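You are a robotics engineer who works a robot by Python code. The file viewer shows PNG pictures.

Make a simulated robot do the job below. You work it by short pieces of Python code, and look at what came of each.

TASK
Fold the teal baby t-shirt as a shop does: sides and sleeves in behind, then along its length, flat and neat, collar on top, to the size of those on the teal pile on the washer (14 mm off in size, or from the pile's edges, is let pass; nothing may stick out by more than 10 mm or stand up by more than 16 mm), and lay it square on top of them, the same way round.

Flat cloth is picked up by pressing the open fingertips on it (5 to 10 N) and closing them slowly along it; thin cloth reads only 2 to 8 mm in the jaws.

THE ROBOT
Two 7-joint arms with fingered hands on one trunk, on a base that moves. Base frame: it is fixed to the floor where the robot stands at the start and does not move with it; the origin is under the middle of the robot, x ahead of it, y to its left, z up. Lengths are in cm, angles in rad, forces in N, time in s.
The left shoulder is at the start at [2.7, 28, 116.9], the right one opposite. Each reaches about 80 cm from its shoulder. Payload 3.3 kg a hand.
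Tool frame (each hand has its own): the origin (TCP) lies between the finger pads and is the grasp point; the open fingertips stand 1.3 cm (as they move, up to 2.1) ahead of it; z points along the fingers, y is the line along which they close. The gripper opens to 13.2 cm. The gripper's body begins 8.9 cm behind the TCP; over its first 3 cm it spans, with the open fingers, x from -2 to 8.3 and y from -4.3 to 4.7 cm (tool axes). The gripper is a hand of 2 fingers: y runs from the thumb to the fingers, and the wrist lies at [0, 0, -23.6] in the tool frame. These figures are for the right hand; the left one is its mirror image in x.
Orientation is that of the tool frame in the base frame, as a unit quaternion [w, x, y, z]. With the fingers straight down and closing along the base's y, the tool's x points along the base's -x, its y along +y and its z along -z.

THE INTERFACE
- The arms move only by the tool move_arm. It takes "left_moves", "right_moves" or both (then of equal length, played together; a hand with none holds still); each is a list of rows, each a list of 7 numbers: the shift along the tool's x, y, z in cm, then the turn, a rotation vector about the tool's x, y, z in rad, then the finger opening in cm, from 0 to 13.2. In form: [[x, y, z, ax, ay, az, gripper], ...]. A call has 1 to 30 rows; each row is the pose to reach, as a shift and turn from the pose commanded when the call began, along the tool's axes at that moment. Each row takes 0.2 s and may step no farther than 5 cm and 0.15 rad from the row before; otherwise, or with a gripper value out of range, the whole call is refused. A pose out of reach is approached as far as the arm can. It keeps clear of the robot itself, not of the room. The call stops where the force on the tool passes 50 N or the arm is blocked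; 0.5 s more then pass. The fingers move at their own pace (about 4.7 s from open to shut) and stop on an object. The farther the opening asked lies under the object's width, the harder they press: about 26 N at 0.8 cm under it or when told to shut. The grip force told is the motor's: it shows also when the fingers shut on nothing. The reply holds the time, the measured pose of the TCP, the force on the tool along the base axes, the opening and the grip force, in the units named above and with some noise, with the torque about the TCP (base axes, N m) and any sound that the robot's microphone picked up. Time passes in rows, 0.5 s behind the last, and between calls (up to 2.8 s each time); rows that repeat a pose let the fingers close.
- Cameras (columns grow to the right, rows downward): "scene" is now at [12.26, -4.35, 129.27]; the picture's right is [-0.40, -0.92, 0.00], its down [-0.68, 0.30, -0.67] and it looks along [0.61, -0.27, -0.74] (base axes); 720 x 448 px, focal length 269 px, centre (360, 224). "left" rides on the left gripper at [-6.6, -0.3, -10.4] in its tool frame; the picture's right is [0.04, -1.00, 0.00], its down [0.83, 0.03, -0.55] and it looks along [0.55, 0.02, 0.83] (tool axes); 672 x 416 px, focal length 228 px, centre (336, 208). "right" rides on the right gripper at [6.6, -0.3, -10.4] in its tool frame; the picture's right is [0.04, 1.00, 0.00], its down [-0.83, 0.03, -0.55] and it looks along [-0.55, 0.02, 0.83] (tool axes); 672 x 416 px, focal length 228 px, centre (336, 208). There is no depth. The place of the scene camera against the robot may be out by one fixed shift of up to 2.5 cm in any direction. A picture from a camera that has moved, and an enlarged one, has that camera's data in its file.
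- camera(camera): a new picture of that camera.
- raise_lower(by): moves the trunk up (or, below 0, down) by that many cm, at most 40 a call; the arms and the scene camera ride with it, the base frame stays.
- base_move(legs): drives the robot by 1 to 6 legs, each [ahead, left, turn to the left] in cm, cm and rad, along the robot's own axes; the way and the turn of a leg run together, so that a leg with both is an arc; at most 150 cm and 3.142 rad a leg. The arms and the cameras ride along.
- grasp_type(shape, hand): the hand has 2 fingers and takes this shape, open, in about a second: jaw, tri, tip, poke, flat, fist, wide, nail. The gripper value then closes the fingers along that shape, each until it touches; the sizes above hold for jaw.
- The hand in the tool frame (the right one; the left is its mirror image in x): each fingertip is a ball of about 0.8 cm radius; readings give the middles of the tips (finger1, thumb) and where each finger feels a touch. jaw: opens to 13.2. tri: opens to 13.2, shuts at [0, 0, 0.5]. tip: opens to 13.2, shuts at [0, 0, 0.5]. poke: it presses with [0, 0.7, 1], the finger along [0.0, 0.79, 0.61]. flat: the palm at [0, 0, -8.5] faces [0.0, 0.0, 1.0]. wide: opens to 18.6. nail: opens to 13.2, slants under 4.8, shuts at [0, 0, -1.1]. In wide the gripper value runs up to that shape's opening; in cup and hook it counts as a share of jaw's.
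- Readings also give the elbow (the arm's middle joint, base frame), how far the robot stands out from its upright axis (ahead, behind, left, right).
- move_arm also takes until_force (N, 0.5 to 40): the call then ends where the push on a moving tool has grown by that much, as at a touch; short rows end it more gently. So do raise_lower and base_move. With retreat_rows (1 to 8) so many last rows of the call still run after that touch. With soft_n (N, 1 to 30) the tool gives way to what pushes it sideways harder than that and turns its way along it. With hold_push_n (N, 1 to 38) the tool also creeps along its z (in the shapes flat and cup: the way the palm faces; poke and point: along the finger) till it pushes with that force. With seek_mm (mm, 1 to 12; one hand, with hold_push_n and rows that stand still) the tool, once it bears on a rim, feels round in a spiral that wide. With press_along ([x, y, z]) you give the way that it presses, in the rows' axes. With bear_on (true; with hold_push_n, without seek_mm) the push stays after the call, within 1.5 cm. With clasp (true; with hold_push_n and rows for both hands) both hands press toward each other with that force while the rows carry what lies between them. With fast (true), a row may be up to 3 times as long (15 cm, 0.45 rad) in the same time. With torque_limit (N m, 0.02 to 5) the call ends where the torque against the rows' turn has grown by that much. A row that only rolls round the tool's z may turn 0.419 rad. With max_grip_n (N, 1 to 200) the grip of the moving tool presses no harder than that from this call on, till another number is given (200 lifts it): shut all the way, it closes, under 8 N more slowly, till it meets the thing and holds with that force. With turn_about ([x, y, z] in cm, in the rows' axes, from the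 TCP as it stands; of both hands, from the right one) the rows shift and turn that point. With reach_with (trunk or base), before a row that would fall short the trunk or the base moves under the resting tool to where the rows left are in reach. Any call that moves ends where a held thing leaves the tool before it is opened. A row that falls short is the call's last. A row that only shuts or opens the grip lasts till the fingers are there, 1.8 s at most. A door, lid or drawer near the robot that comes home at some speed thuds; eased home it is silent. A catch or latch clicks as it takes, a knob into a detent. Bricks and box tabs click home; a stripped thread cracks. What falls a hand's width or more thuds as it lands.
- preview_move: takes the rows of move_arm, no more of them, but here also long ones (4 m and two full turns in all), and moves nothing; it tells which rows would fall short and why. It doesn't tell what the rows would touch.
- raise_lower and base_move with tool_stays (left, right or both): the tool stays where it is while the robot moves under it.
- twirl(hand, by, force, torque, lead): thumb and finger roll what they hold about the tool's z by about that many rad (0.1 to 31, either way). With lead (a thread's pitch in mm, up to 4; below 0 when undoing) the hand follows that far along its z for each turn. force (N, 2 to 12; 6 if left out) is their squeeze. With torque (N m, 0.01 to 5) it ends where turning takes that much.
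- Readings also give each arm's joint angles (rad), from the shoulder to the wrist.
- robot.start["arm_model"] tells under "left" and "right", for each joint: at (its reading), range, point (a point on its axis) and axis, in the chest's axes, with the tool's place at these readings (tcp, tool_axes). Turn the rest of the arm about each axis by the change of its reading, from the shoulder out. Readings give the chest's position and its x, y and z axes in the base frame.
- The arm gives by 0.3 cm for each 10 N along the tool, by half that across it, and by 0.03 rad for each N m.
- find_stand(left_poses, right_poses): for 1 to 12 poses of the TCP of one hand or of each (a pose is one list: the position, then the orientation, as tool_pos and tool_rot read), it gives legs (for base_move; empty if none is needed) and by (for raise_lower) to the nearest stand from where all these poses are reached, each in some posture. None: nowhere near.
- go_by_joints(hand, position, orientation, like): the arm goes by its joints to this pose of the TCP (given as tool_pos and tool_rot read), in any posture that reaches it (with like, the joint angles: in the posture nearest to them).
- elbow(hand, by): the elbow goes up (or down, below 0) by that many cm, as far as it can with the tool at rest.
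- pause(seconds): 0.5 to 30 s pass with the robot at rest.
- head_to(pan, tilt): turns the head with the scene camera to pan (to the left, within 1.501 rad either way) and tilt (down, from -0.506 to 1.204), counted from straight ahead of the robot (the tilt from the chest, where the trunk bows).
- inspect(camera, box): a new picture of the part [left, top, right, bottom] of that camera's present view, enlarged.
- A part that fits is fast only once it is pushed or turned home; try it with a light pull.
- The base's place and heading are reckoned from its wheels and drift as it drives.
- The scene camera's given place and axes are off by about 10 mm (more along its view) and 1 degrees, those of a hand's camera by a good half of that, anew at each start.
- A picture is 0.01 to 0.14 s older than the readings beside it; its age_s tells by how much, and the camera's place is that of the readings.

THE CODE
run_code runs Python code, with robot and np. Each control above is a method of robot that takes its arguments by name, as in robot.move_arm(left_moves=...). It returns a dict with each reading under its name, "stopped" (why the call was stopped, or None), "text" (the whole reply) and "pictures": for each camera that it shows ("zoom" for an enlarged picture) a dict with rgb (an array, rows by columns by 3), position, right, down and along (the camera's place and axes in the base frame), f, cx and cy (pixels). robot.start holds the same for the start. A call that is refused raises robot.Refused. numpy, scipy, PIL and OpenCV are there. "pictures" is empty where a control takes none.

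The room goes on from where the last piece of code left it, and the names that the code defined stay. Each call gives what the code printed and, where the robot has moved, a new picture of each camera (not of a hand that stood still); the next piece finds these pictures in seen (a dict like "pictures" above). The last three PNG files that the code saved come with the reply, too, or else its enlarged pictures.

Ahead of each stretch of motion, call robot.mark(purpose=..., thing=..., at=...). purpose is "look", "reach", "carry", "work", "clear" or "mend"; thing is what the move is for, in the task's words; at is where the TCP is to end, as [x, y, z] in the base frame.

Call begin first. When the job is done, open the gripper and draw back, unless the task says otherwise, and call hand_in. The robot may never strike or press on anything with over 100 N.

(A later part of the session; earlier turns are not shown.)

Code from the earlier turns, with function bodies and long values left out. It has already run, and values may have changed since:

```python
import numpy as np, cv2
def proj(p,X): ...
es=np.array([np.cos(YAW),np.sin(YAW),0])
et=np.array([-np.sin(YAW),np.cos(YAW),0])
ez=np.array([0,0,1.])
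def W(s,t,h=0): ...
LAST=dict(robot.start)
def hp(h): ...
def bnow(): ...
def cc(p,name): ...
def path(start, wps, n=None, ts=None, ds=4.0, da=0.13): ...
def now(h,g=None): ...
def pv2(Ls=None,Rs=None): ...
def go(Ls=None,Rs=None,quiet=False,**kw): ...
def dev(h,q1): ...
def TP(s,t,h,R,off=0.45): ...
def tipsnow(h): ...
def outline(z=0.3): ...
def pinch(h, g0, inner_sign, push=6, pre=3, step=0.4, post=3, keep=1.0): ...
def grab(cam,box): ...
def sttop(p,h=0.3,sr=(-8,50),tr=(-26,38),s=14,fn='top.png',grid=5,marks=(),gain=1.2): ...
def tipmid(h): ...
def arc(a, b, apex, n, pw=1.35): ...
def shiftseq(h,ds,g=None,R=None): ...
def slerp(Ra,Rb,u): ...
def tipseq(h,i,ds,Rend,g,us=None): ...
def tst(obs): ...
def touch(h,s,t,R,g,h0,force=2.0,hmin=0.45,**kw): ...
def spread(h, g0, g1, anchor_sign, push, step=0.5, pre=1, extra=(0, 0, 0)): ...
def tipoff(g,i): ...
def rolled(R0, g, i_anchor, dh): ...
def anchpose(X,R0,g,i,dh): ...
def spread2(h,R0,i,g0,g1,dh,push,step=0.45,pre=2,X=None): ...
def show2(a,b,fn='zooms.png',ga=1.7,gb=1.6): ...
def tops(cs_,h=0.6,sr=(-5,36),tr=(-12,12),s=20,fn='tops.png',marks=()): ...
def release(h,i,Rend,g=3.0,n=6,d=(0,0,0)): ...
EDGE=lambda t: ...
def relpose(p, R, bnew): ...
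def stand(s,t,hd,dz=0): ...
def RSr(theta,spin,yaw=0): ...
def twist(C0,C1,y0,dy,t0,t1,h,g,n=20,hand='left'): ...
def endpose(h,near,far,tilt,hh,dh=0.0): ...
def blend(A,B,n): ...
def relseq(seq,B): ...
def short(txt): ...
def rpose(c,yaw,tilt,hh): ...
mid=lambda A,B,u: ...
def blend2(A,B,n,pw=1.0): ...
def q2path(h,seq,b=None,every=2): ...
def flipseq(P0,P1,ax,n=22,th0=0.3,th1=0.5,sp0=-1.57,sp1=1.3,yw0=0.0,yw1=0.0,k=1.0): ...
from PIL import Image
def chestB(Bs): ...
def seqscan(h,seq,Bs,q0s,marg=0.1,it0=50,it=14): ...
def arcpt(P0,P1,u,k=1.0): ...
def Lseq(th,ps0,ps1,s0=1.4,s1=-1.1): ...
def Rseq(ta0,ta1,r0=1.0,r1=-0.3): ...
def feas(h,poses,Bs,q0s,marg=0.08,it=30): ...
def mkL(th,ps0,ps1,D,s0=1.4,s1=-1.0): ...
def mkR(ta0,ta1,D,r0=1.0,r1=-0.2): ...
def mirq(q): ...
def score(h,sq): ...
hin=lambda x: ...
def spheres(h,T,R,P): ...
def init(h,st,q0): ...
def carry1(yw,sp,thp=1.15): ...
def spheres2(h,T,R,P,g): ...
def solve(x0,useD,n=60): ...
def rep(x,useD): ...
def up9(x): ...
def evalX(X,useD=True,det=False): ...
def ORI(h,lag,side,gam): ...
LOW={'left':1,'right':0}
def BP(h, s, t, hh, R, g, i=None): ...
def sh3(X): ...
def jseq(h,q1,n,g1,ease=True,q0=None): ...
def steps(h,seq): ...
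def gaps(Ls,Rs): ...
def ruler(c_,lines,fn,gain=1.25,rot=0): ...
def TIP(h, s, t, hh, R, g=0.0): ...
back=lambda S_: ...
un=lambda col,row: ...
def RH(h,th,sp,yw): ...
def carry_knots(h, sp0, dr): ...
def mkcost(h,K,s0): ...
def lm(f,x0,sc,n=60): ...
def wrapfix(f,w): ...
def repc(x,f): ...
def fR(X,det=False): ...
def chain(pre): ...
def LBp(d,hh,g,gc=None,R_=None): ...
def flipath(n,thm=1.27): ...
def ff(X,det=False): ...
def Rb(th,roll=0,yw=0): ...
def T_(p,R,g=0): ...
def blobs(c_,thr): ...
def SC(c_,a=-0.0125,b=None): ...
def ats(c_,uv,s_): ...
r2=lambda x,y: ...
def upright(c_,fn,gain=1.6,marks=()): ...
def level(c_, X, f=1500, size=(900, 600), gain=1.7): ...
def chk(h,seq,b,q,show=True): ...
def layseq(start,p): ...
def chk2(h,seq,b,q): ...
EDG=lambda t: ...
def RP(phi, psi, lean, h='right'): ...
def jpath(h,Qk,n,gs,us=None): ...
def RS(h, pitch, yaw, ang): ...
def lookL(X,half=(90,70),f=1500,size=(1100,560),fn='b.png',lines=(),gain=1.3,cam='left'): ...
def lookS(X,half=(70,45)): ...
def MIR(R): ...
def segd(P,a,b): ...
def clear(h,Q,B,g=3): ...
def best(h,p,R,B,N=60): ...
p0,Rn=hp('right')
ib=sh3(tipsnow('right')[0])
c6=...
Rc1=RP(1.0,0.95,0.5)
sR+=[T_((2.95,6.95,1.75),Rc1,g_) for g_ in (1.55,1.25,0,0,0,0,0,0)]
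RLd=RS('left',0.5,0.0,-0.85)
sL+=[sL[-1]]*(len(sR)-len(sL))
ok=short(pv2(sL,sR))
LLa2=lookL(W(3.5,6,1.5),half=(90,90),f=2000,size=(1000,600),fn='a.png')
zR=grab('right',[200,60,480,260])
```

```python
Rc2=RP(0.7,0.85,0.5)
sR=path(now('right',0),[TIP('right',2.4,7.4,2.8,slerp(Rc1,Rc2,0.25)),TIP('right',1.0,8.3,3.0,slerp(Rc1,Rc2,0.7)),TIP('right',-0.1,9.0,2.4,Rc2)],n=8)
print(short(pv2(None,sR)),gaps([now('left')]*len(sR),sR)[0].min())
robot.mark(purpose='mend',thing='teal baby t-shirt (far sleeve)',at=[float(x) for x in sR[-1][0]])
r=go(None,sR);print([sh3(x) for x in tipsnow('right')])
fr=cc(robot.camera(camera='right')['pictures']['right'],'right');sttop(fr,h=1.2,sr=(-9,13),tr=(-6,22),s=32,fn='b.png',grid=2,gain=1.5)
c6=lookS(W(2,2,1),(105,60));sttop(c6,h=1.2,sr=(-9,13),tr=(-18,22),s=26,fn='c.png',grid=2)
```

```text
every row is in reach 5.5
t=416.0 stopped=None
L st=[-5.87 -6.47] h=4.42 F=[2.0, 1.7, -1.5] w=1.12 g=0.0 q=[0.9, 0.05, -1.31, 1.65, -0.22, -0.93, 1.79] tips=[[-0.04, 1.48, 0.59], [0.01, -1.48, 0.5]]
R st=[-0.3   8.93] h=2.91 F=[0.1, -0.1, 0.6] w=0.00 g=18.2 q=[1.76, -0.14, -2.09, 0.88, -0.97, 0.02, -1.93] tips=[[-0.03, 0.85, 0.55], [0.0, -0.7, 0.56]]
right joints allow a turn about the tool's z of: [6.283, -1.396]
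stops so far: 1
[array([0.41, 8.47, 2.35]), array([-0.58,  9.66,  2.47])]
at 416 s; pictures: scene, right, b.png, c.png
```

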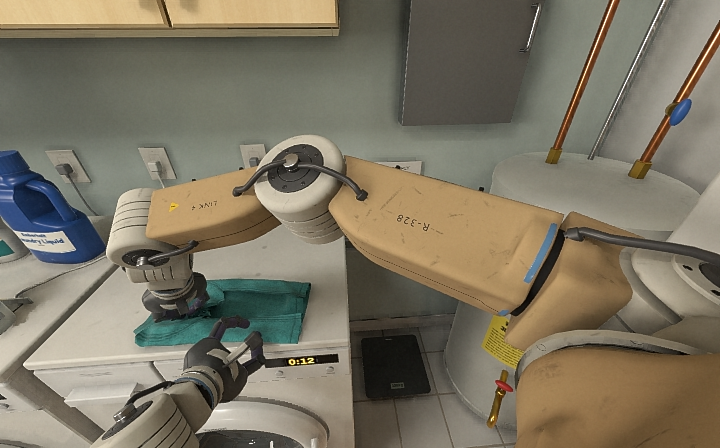

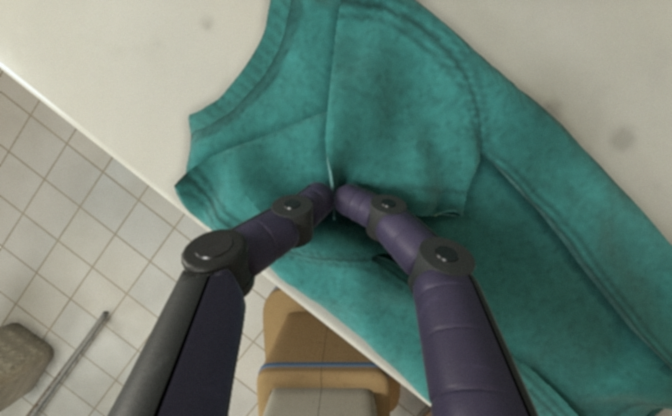

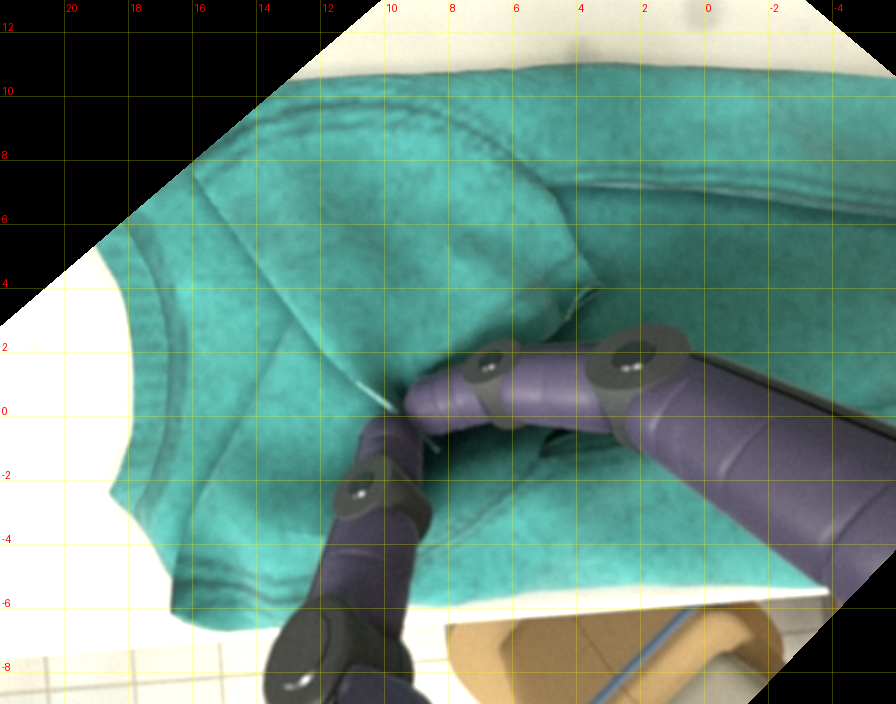

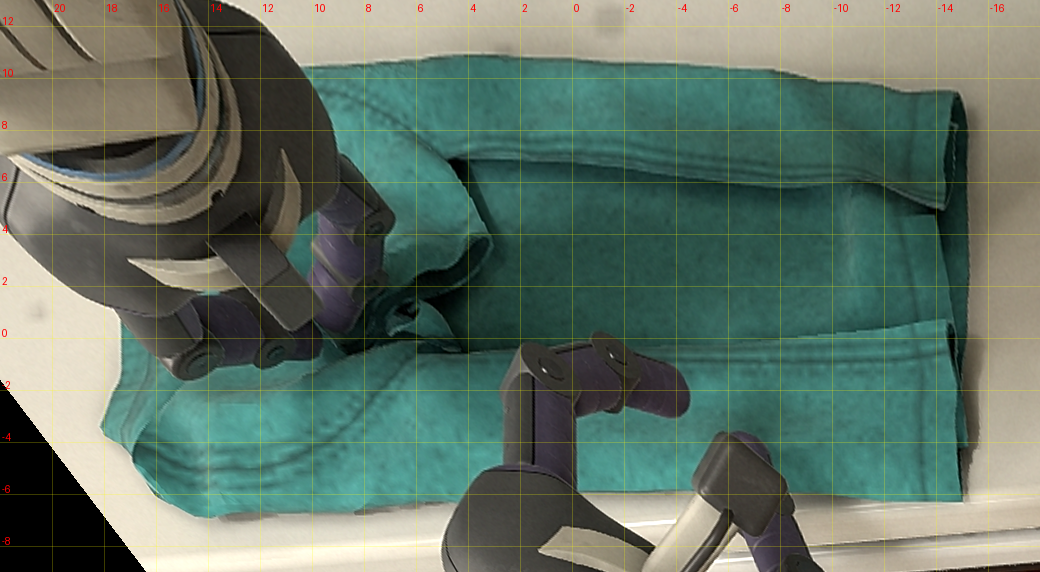

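```python
RLd=RS('left',0.62,0.0,0.0)
sL=path(now('left'),[T_((-4.2,-5.5,3.0),RLd,3.2),T_((-3.2,-5.0,1.2),RLd,3.6)],n=8,ts=[5,8])
print(short(pv2(sL,None)),gaps(sL,[now('right')]*8)[0].min(),q2path('left',sL)[-1].round(2))
robot.mark(purpose='mend',thing='teal baby t-shirt (far side flap)',at=[float(x) for x in sL[-1][0]])
r=go(sL,None,until_force=2.5);print([sh3(x) for x in tipsnow('left')])
Rc3=RP(0.8,0.55,0.45)
sR=path(now('right',0),[TIP('right',-1.2,9.1,3.6,slerp(Rc2,Rc3,0.35)),TIP('right',-2.5,9.2,3.6,slerp(Rc2,Rc3,0.75)),TIP('right',-3.3,9.3,2.7,Rc3)],n=8)
ok=short(pv2(None,sR));g_=gaps([now('left')]*len(sR),sR)[0].min();print(ok,g_)
if ok=='every row is in reach' and g_>1.5:
    robot.mark(purpose='mend',thing='teal baby t-shirt (far side flap)',at=[float(x) for x in sR[-1][0]])
    r=go(None,sR);print([sh3(x) for x in tipsnow('right')])
    fr=cc(robot.camera(camera='right')['pictures']['right'],'right');sttop(fr,h=1.2,sr=(-9,13),tr=(-6,22),s=32,fn='b.png',grid=2,gain=1.5)
    c6=lookS(W(2,2,1),(105,60));sttop(c6,h=1.2,sr=(-9,13),tr=(-18,22),s=26,fn='c.png',grid=2)
```

```text
every row is in reach 2.1 [ 0.67 -0.15 -0.91  1.39 -0.31 -0.92  2.19]
Traceback (most recent call last):
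  File "code272", line 5, in <module>
    r=go(sL,None,until_force=2.5);print([sh3(x) for x in tipsnow('left')])
  File "code22", line 14, in go
    r=upd(robot.move_arm(**kw))
          ~~~~~~~~~~~~~~^^^^^^
Refused: row 1 steps farther than a row can; nothing moved
at 416 s; pictures: scene
```

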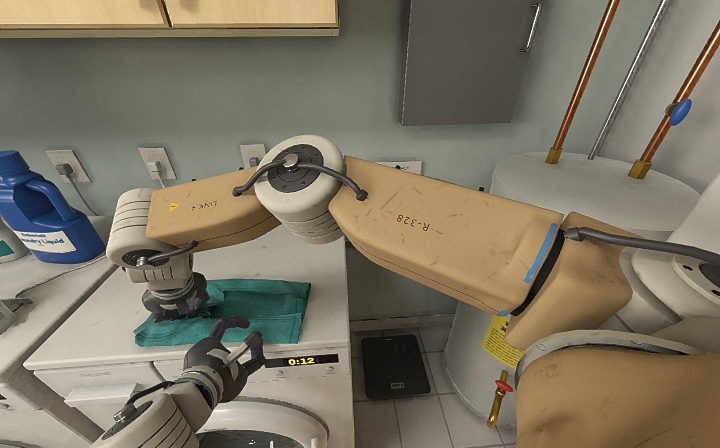

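```python
print(LOW, tipmid('left'),tipmid('right'))
c=lookS(W(2,2,1),half=(110,70));Image.fromarray(np.clip(c['rgb']*1.2,0,255).astype('u1')).save('a.png')
sttop(c,h=0.8,sr=(-12,20),tr=(-22,26),s=22,fn='top.png')
cr=cc(robot.camera(camera='right')['pictures']['right'],'right');Image.fromarray(cr['rgb']).resize((1344,832)).save('b.png')
```

```text
{'left': 1, 'right': 0} [-5.38874683 -6.47916804  4.16485527] [-0.08671516  9.06770926  2.41093806]
at 416 s; pictures: a.png, top.png, b.png
```

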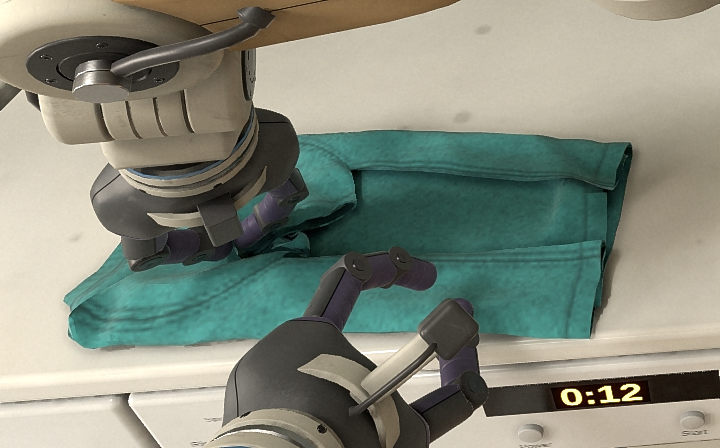

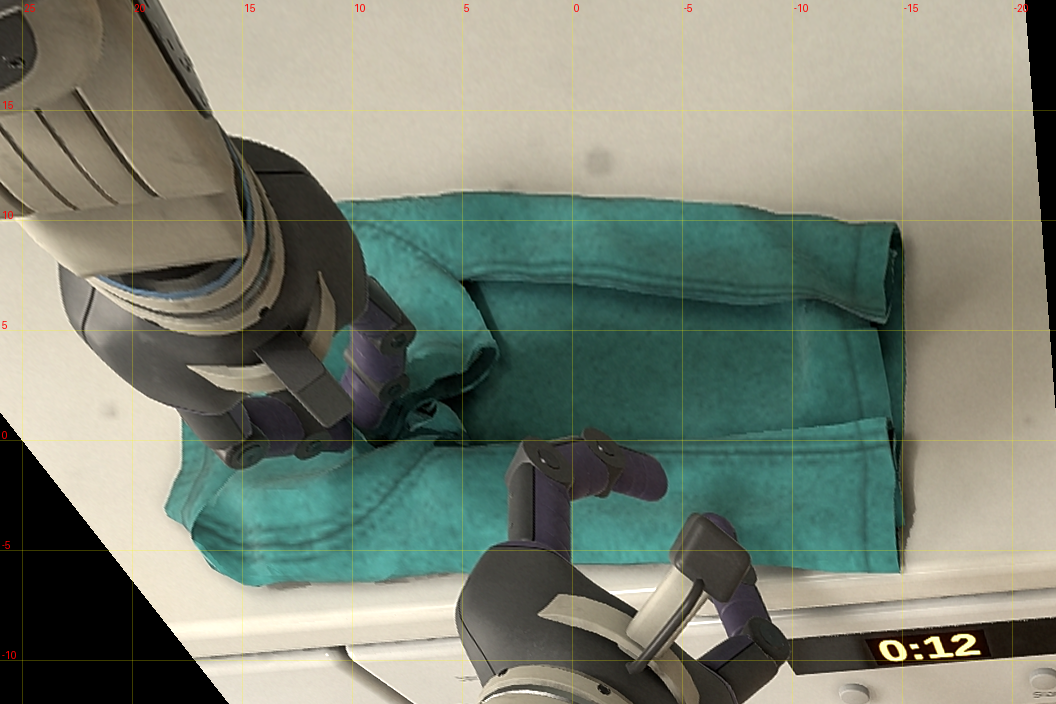

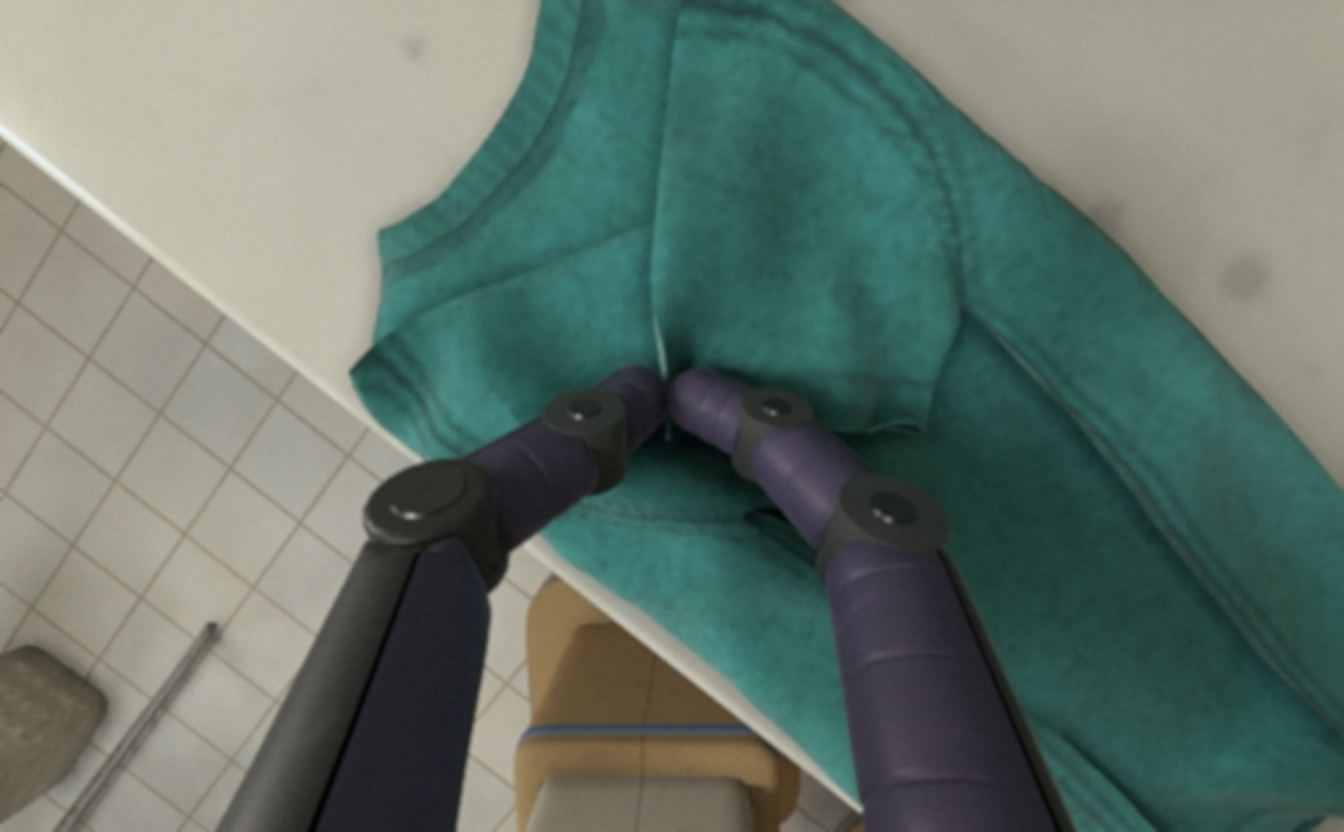

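```python
RLd=RS('left',0.62,0,0)
Ls=path(now('left'),[T_((-4.2,-5.5,3.0),RLd,3.2),T_((-3.2,-5.0,1.2),RLd,3.6)],n=12,ts=[7.5,12])
print(steps('left',Ls));print(short(pv2(Ls)))
print(gaps(Ls,[now('right',0)]*len(Ls)))
Rn=RP(0.8,0.55,0.45)
Rs=path(now('right',0),[TIP('right',-1.2,9.1,3.6,RP(0.73,0.75,0.48)),TIP('right',-2.5,9.2,3.6,RP(0.77,0.65,0.46)),TIP('right',-3.3,9.3,2.7,Rn)],n=8)
print(steps('right',Rs),short(pv2(None,Rs)))
print(gaps([Ls[-1]]*8,Rs))
```

```text
(np.float64(0.55), np.float64(0.114))
every row is in reach
(array([5.4, 5.2, 5. , 4.8, 4. , 3.3, 2.6, 2.1, 2.1, 2.1, 2.2, 2.3]), {'left': array([2.3, 2.3, 2.2, 2.2, 2.1, 2.1, 2.1, 1.9, 1.6, 1.2, 0.8, 0.3]), 'right': array([1.5, 1.5, 1.5, 1.5, 1.5, 1.5, 1.5, 1.5, 1.5, 1.5, 1.5, 1.5])})
(np.float64(0.76), np.float64(0.025)) every row is in reach
(array([2.9, 3.4, 3.7, 3.9, 4. , 4.2, 4. , 3.8]), {'left': array([0.3, 0.3, 0.3, 0.3, 0.3, 0.3, 0.3, 0.3]), 'right': array([2.2, 2.6, 2.8, 2.7, 2.7, 2.7, 2.3, 1.8])})
at 416 s; pictures: scene
```

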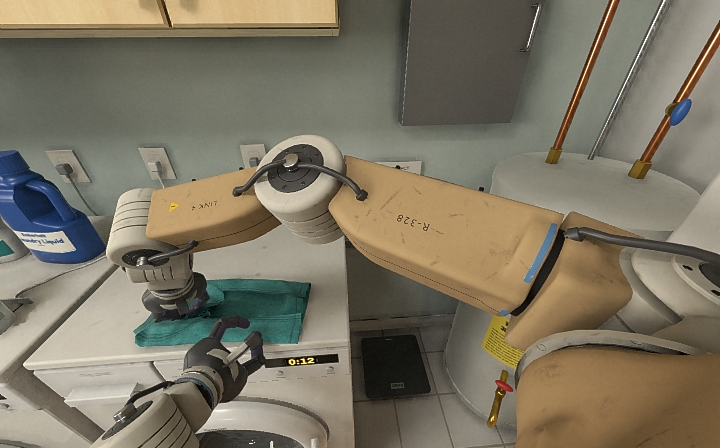

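```python
robot.mark(purpose='work',thing='teal t-shirt: hold the near side down',at=[float(x) for x in Ls[-1][0]])
r=go(Ls,None,until_force=2.5)
print(tipmid('left'),[sh3(x).round(2) for x in tipsnow('left')])
```

```text
t=419.0 stopped=None
L st=[-3.55 -5.  ] h=1.51 F=[1.7, 1.4, -1.2] w=3.27 g=0.0 q=[0.65, -0.15, -0.91, 1.43, -0.29, -0.94, 2.17] tips=[[-0.02, 2.49, 0.66], [-0.02, -2.56, 0.54]]
R st=[-0.29  8.91] h=2.93 F=[0.2, -0.1, 0.7] w=0.00 g=18.9 q=[1.75, -0.14, -2.09, 0.88, -0.96, 0.02, -1.93] tips=[[-0.03, 0.85, 0.55], [0.0, -0.7, 0.56]]
left joints allow a turn about the tool's z of: [3.84, 0.0]
stops so far: 1
[-3.04489761 -5.03676641  1.18160482] [array([-3.  , -2.51,  1.14]), array([-3.09, -7.56,  1.22])]
at 419 s; pictures: scene, left
```

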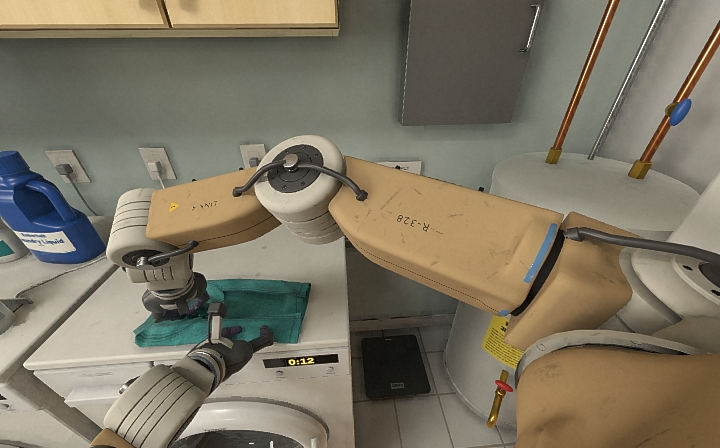

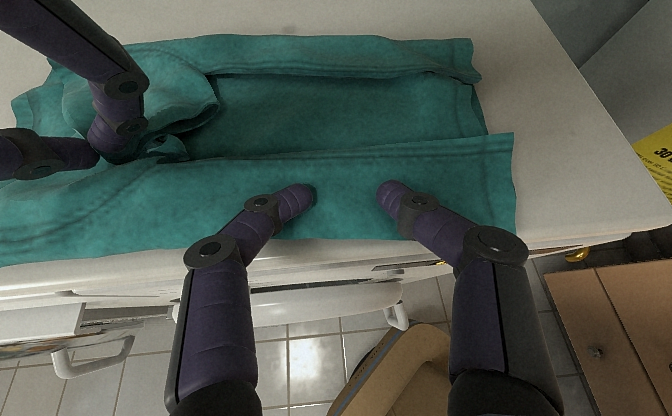

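```python
pL,RL_,gL=now('left',3.6)
Ls=[(pL-0.15*ez,RL_,3.6),(pL-0.28*ez,RL_,3.6)]
Rs=[now('right',0)]+path(now('right',0),[TIP('right',-1.2,9.1,3.5,RP(0.73,0.75,0.48)),TIP('right',-2.4,9.2,3.4,RP(0.77,0.65,0.46))],n=6)
robot.mark(purpose='work',thing='teal t-shirt: draw the far side further in',at=[float(x) for x in Rs[-1][0]])
r=go(Ls,Rs)
c=lookS(W(2,2,1),half=(110,70));sttop(c,h=0.8,sr=(-12,20),tr=(-22,26),s=22,fn='top.png')
cr=cc(robot.camera(camera='right')['pictures']['right'],'right');sttop(cr,h=0.8,sr=(-12,20),tr=(-22,26),s=22,fn='b.png')
```

```text
t=422.0 stopped=None
L st=[-3.57 -5.07] h=1.34 F=[2.0, 1.7, 1.9] w=2.72 g=1.0 q=[0.65, -0.15, -0.92, 1.42, -0.28, -0.93, 2.17] tips=[[0.03, 2.0, 0.42], [-0.01, -2.1, 0.37]]
R st=[-2.56  9.16] h=3.86 F=[0.4, 0.1, 0.4] w=0.00 g=17.9 q=[1.49, -0.26, -1.06, 0.41, -1.22, -0.83, -2.75] tips=[[-0.03, 0.85, 0.55], [0.0, -0.7, 0.56]]
left joints allow a turn about the tool's z of: [3.84, 0.0]
right joints allow a turn about the tool's z of: [4.712, -0.175]
stops so far: 1
at 422 s; pictures: scene, right, left, top.png, b.png
```

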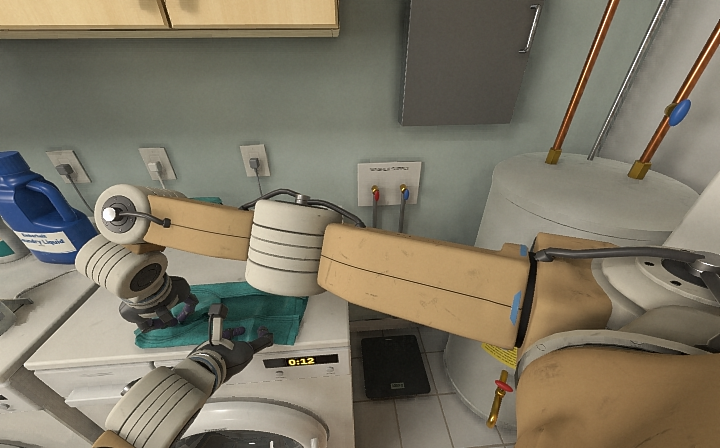

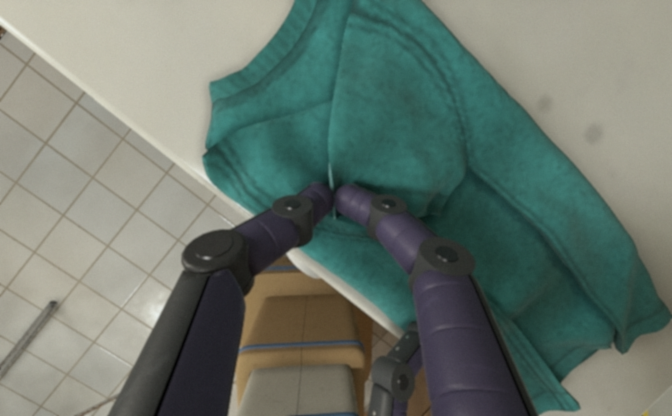

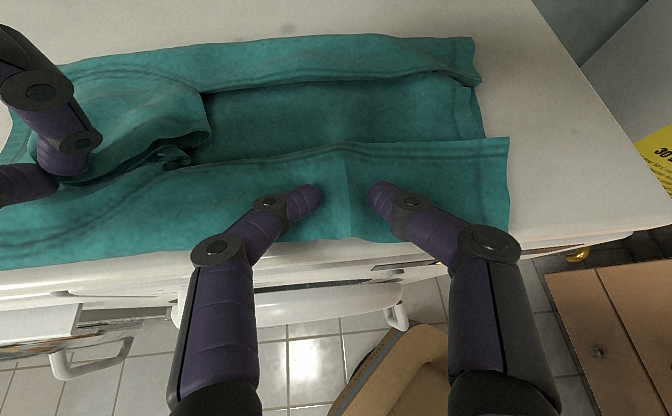

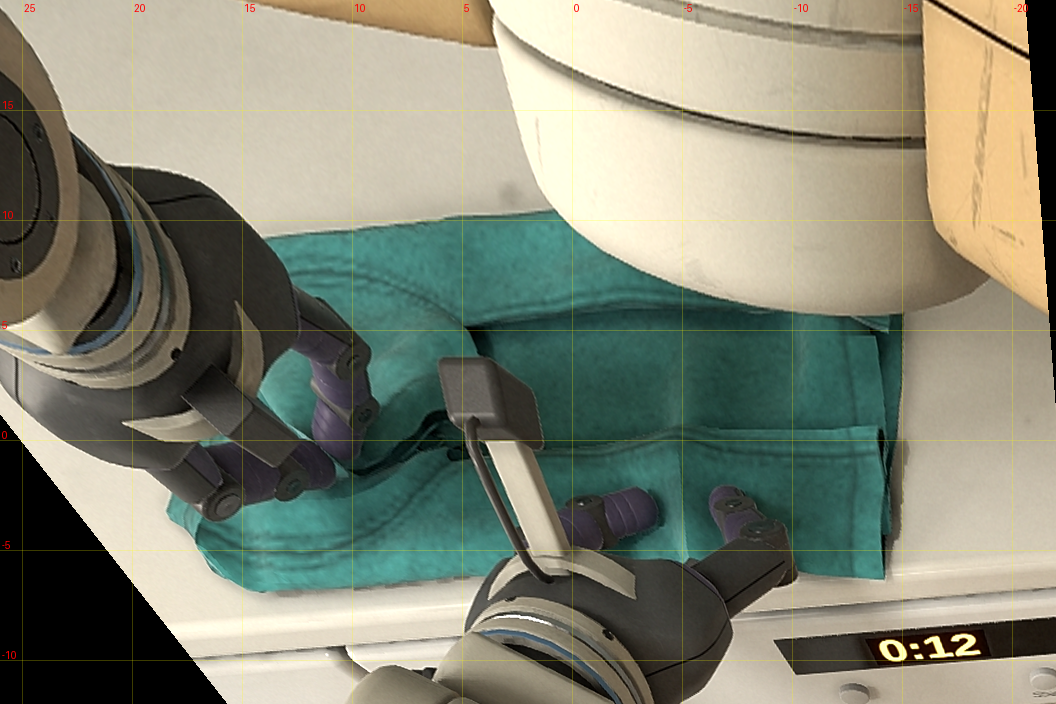

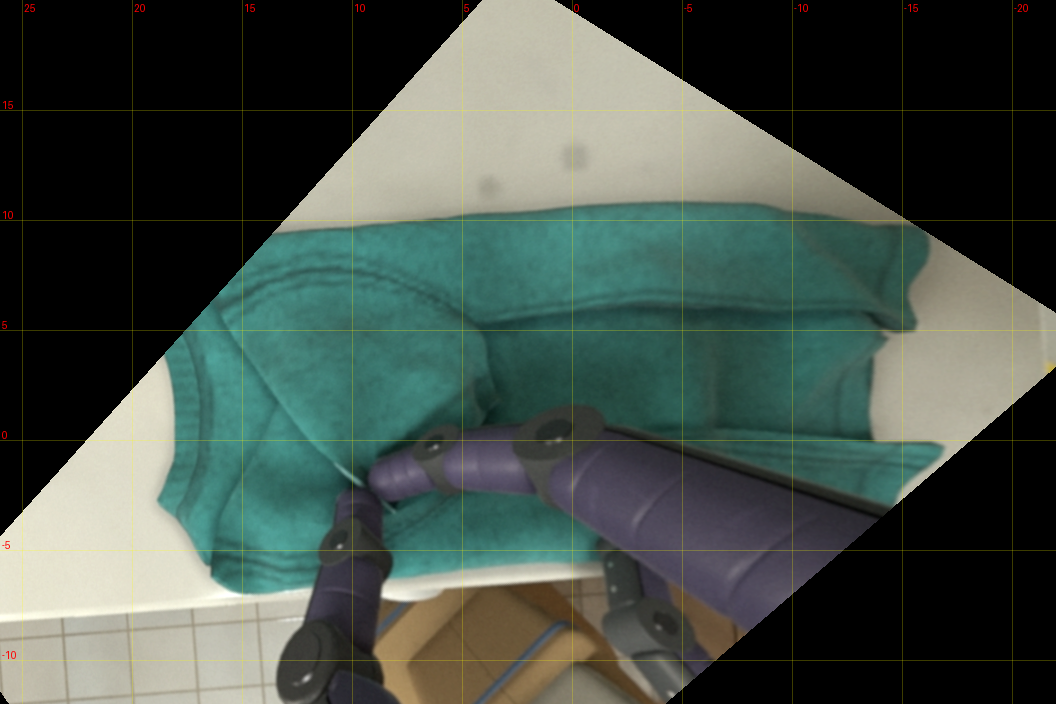

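```python
print(tipmid('right'),tipmid('left'))
for Rn in [RP(0.77,0.65,0.46),RP(0.77,0.75,0.5),RP(0.8,0.8,0.55),RP(0.8,0.6,0.55)]:
    Rs=path(now('right',0),[TIP('right',-3.6,9.2,3.3,Rn),TIP('right',-4.7,9.2,2.3,Rn)],n=6)
    print(steps('right',Rs),short(pv2(None,Rs)),gaps([now('left')]*6,Rs)[0],chk2('right',Rs,bnow(),np.array(LAST['right_joint angles']))[1][-1].round(2))
```

```text
[-2.32639842  9.24117641  3.35894742] [-3.25560321 -5.12025402  1.10517042]
(np.float64(0.53), np.float64(0.002)) every row is in reach [4.1 4.1 4.1 4.  4.  4. ] [ 1.44 -0.28 -1.08  0.46 -1.22 -0.86 -2.68]
(np.float64(0.68), np.float64(0.018)) every row is in reach [3.9 3.7 3.4 3.3 3.2 3.1] [ 1.39 -0.18 -1.1   0.69 -1.26 -0.88 -2.56]
(np.float64(1.0), np.float64(0.027)) every row is in reach [3.8 3.5 3.  2.6 2.4 2.2] [ 1.35 -0.12 -1.12  0.85 -1.27 -0.9  -2.52]
(np.float64(0.93), np.float64(0.025)) every row is in reach [4.1 3.9 3.8 3.6 3.1 2.3] [ 1.4  -0.24 -1.15  0.64 -1.25 -0.94 -2.58]
at 422 s; pictures: scene
```

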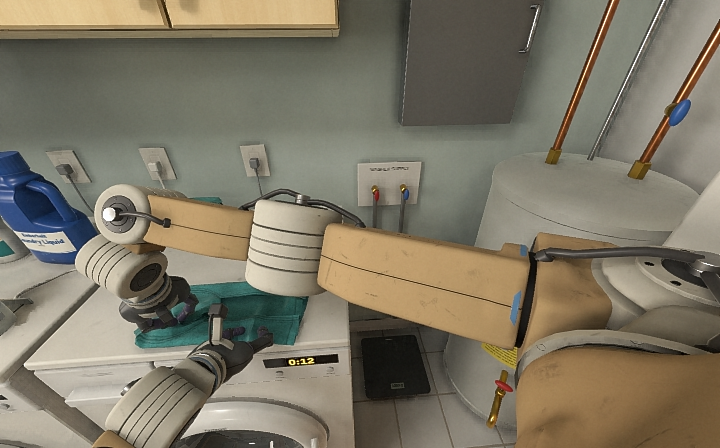

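```python
Rn=RP(0.77,0.75,0.5)
Rs=path(now('right',0),[TIP('right',-3.5,9.1,3.3,Rn),TIP('right',-4.5,9.0,2.5,Rn)],n=6)
pL,RL_,_=now('left')
Ls=[(pL,RL_,4.0)]*6
robot.mark(purpose='work',thing='teal t-shirt: draw the far side further in',at=[float(x) for x in Rs[-1][0]])
r=go(Ls,Rs)
c=lookS(W(2,2,1),half=(110,70));sttop(c,h=0.8,sr=(-12,20),tr=(-22,26),s=22,fn='top.png')
cr=cc(robot.camera(camera='right')['pictures']['right'],'right');sttop(cr,h=0.8,sr=(-12,20),tr=(-22,26),s=22,fn='b.png')
```

```text
t=423.7 stopped=None
L st=[-3.57 -5.08] h=1.33 F=[1.7, 1.9, 1.1] w=3.67 g=5.4 q=[0.65, -0.15, -0.92, 1.43, -0.28, -0.93, 2.17] tips=[[0.0, 2.41, 0.39], [0.03, -2.63, 0.41]]
R st=[-4.78  8.85] h=2.98 F=[0.4, 0.1, 0.5] w=0.00 g=17.7 q=[1.4, -0.17, -1.08, 0.74, -1.32, -0.89, -2.52] tips=[[-0.03, 0.85, 0.55], [0.0, -0.7, 0.56]]
left joints allow a turn about the tool's z of: [3.84, 0.0]
right joints allow a turn about the tool's z of: [4.712, -1.222]
stops so far: 1
at 424 s; pictures: scene, right, top.png, b.png
```

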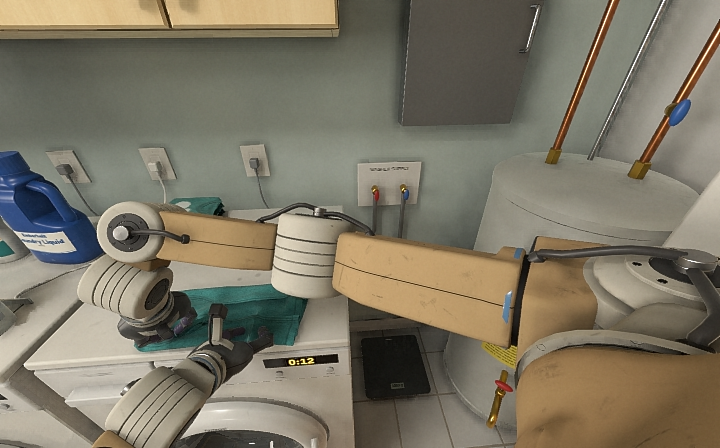

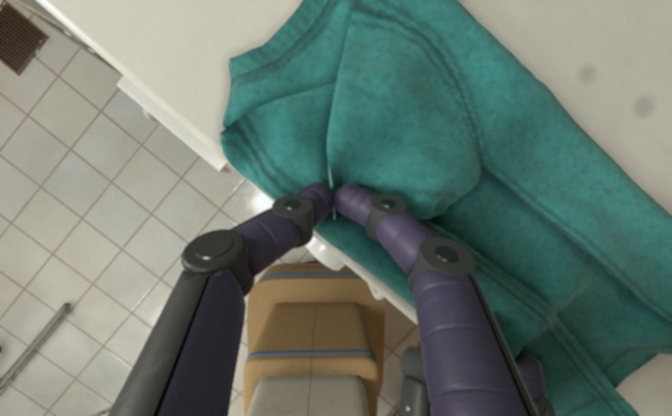

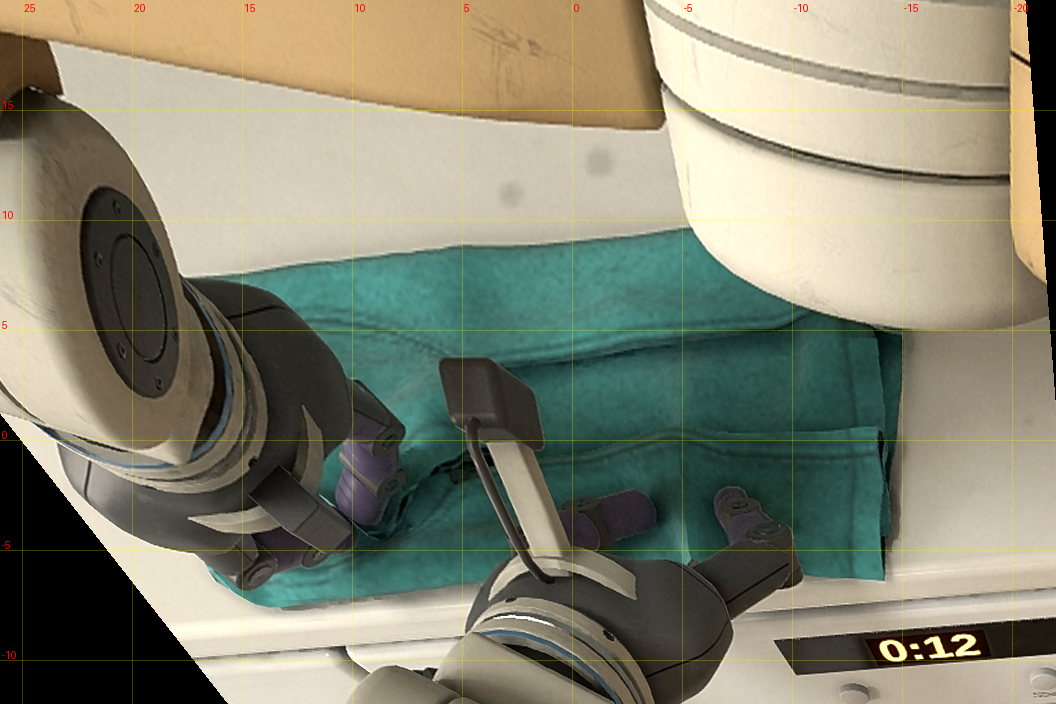

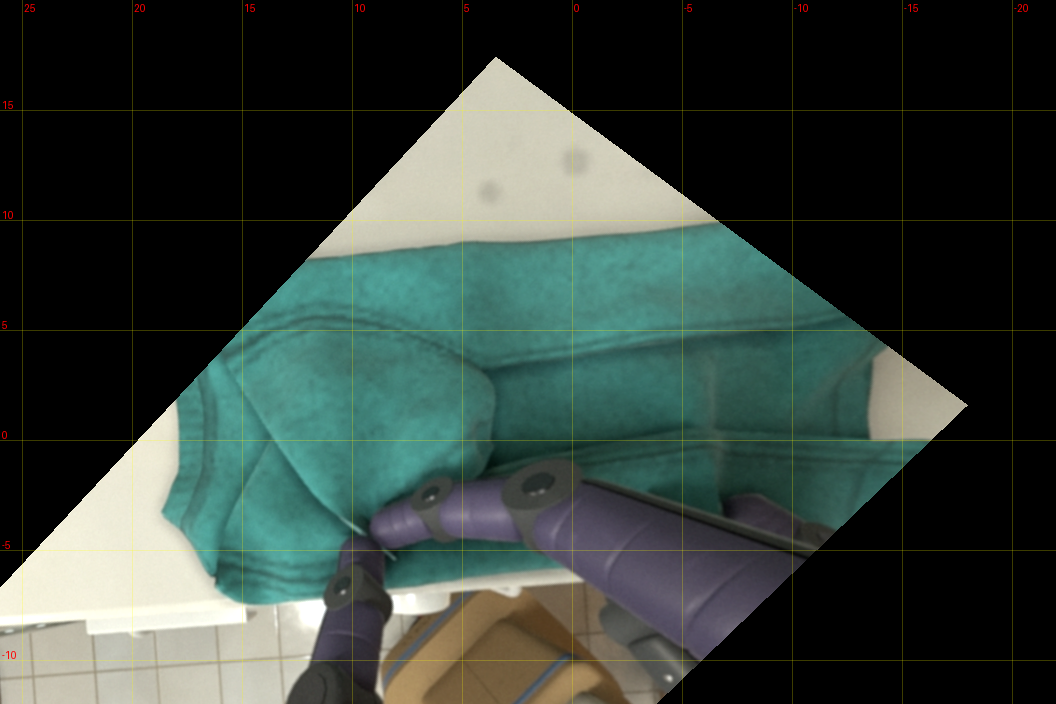

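```python
cl=cc(robot.camera(camera='left')['pictures']['left'],'left');Image.fromarray(np.clip(cl['rgb']*1.3,0,255).astype('u1')).resize((1344,832),Image.BICUBIC).save('a.png')
sttop(cl,h=0.6,sr=(-12,20),tr=(-22,26),s=22,fn='top.png',gain=1.5)
print(sh3(cl['position']),sh3(cr['position']))
```

```text
[-8.43 -4.84 12.7 ] [-4.33  9.64 14.48]
at 427 s; pictures: a.png, top.png
```

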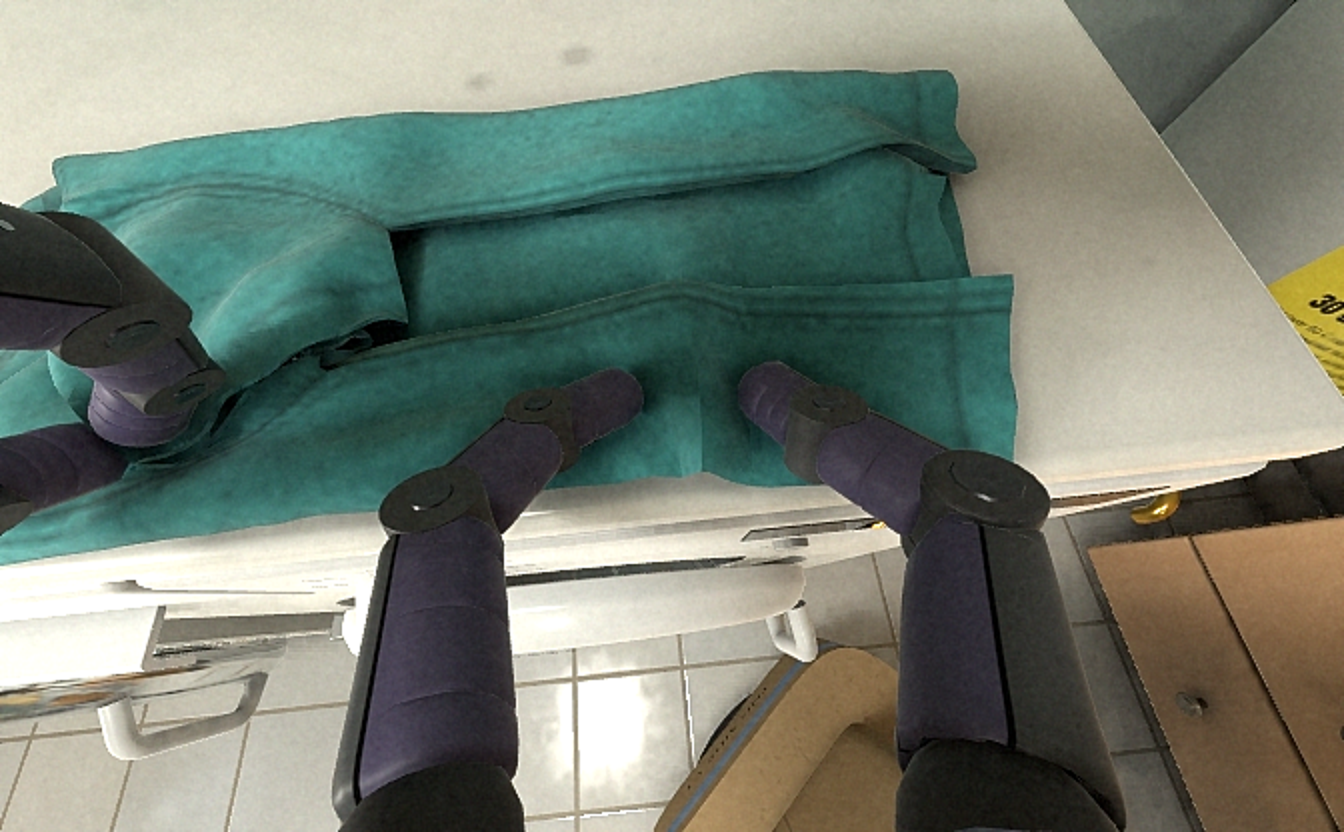

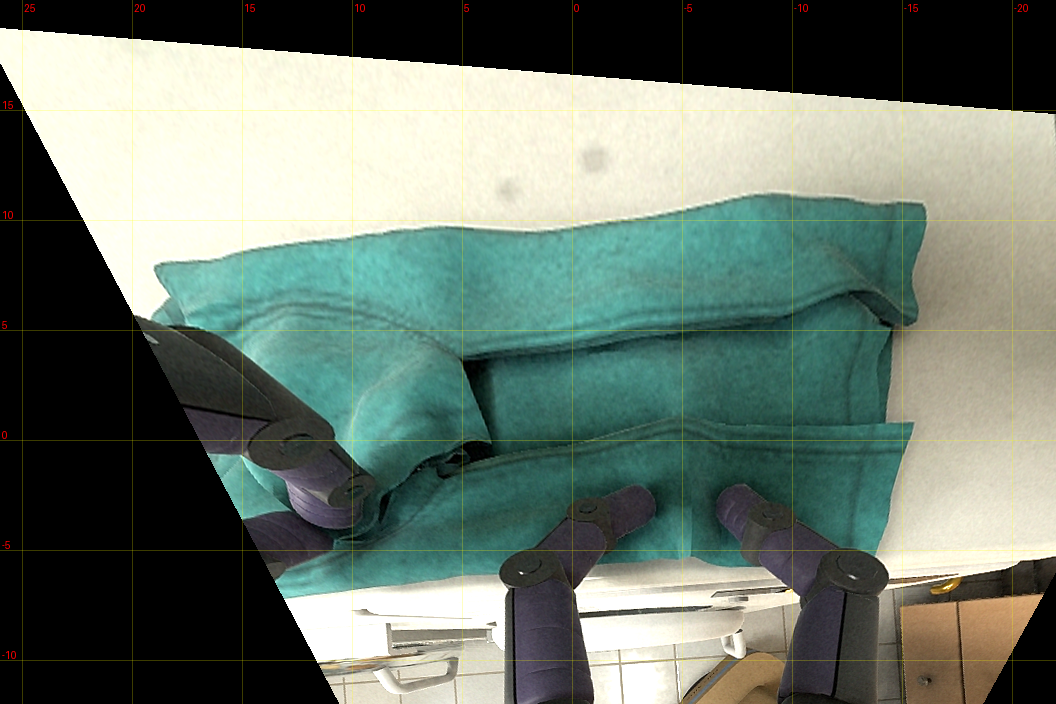

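```python
Rn=RP(0.77,0.75,0.5)
m0=tipmid('right');print(m0,[sh3(x).round(2) for x in tipsnow('right')])
a=TIP('right',-4.4,9.0,1.75,Rn)
Rs=[(now('right')[0]*0.5+a[0]*0.5,Rn,0),a,(a[0],Rn,1.3),(a[0],Rn,2.2),(a[0]+0.3*ez,Rn,2.8)]
Rs+=path(Rs[-1],[(a[0]+2.5*ez+0.3*es,Rn,3.0),(a[0]+5*ez+3*es-3*et,RP(0.6,0.7,0.5),3.0)],n=5)
print(steps('right',Rs),short(pv2(None,Rs)),gaps([now('left')]*len(Rs),Rs)[0])
```

```text
[-4.53804181  8.96930921  2.48630946] [array([-4.01,  8.4 ,  2.49]), array([-5.06,  9.54,  2.48])]
(np.float64(1.76), np.float64(0.048)) every row is in reach [2.8 2.6 2.6 2.6 2.7 3.2 3.3 3.1 2.6 2. ]
at 430 s; pictures: scene
```

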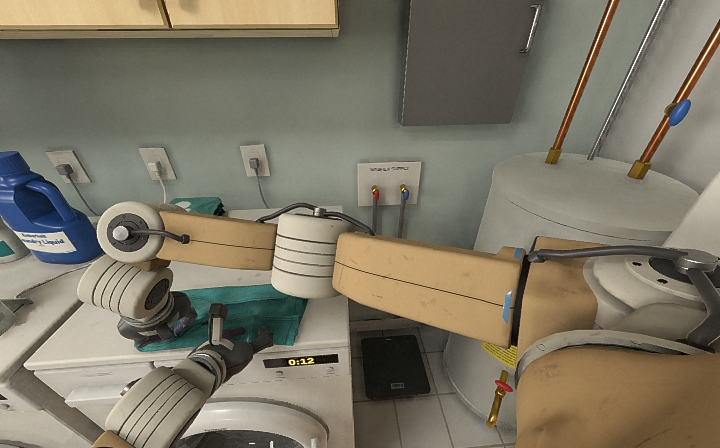

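```python
Rs=Rs[:5]+path(Rs[4],[(a[0]+2.5*ez+0.3*es,Rn,3.0),(a[0]+5*ez+3.5*es-1*et,RP(0.7,0.75,0.5),3.0)],n=5)
robot.mark(purpose='clear',thing='teal t-shirt: far sleeve',at=[float(x) for x in Rs[-1][0]])
r=go(None,Rs)
c=lookS(W(2,2,1),half=(110,70));sttop(c,h=0.8,sr=(-12,20),tr=(-22,26),s=22,fn='top.png')
cr=cc(robot.camera(camera='right')['pictures']['right'],'right');sttop(cr,h=0.8,sr=(-12,20),tr=(-22,26),s=22,fn='b.png')
cl=cc(robot.camera(camera='left')['pictures']['left'],'left');Image.fromarray(np.clip(cl['rgb']*1.3,0,255).astype('u1')).resize((1344,832),Image.BICUBIC).save('a.png')
```

```text
t=434.1 stopped=None
L st=[-3.58 -5.08] h=1.32 F=[1.1, 1.6, 1.6] w=2.96 g=0.3 q=[0.65, -0.14, -0.92, 1.43, -0.28, -0.93, 2.17] tips=[[0.0, 1.98, 0.39], [-0.03, -2.16, 0.47]]
R st=[-1.15  7.83] h=7.32 F=[0.2, -0.1, 0.5] w=2.94 g=0.0 q=[1.48, -0.11, -1.02, 0.72, -1.41, -0.85, -2.48] tips=[[-0.02, 2.28, 0.45], [0.03, -2.37, 0.51]]
right joints allow a turn about the tool's z of: [6.283, -1.396]
stops so far: 1
at 434 s; pictures: scene, right, top.png, b.png, a.png
```

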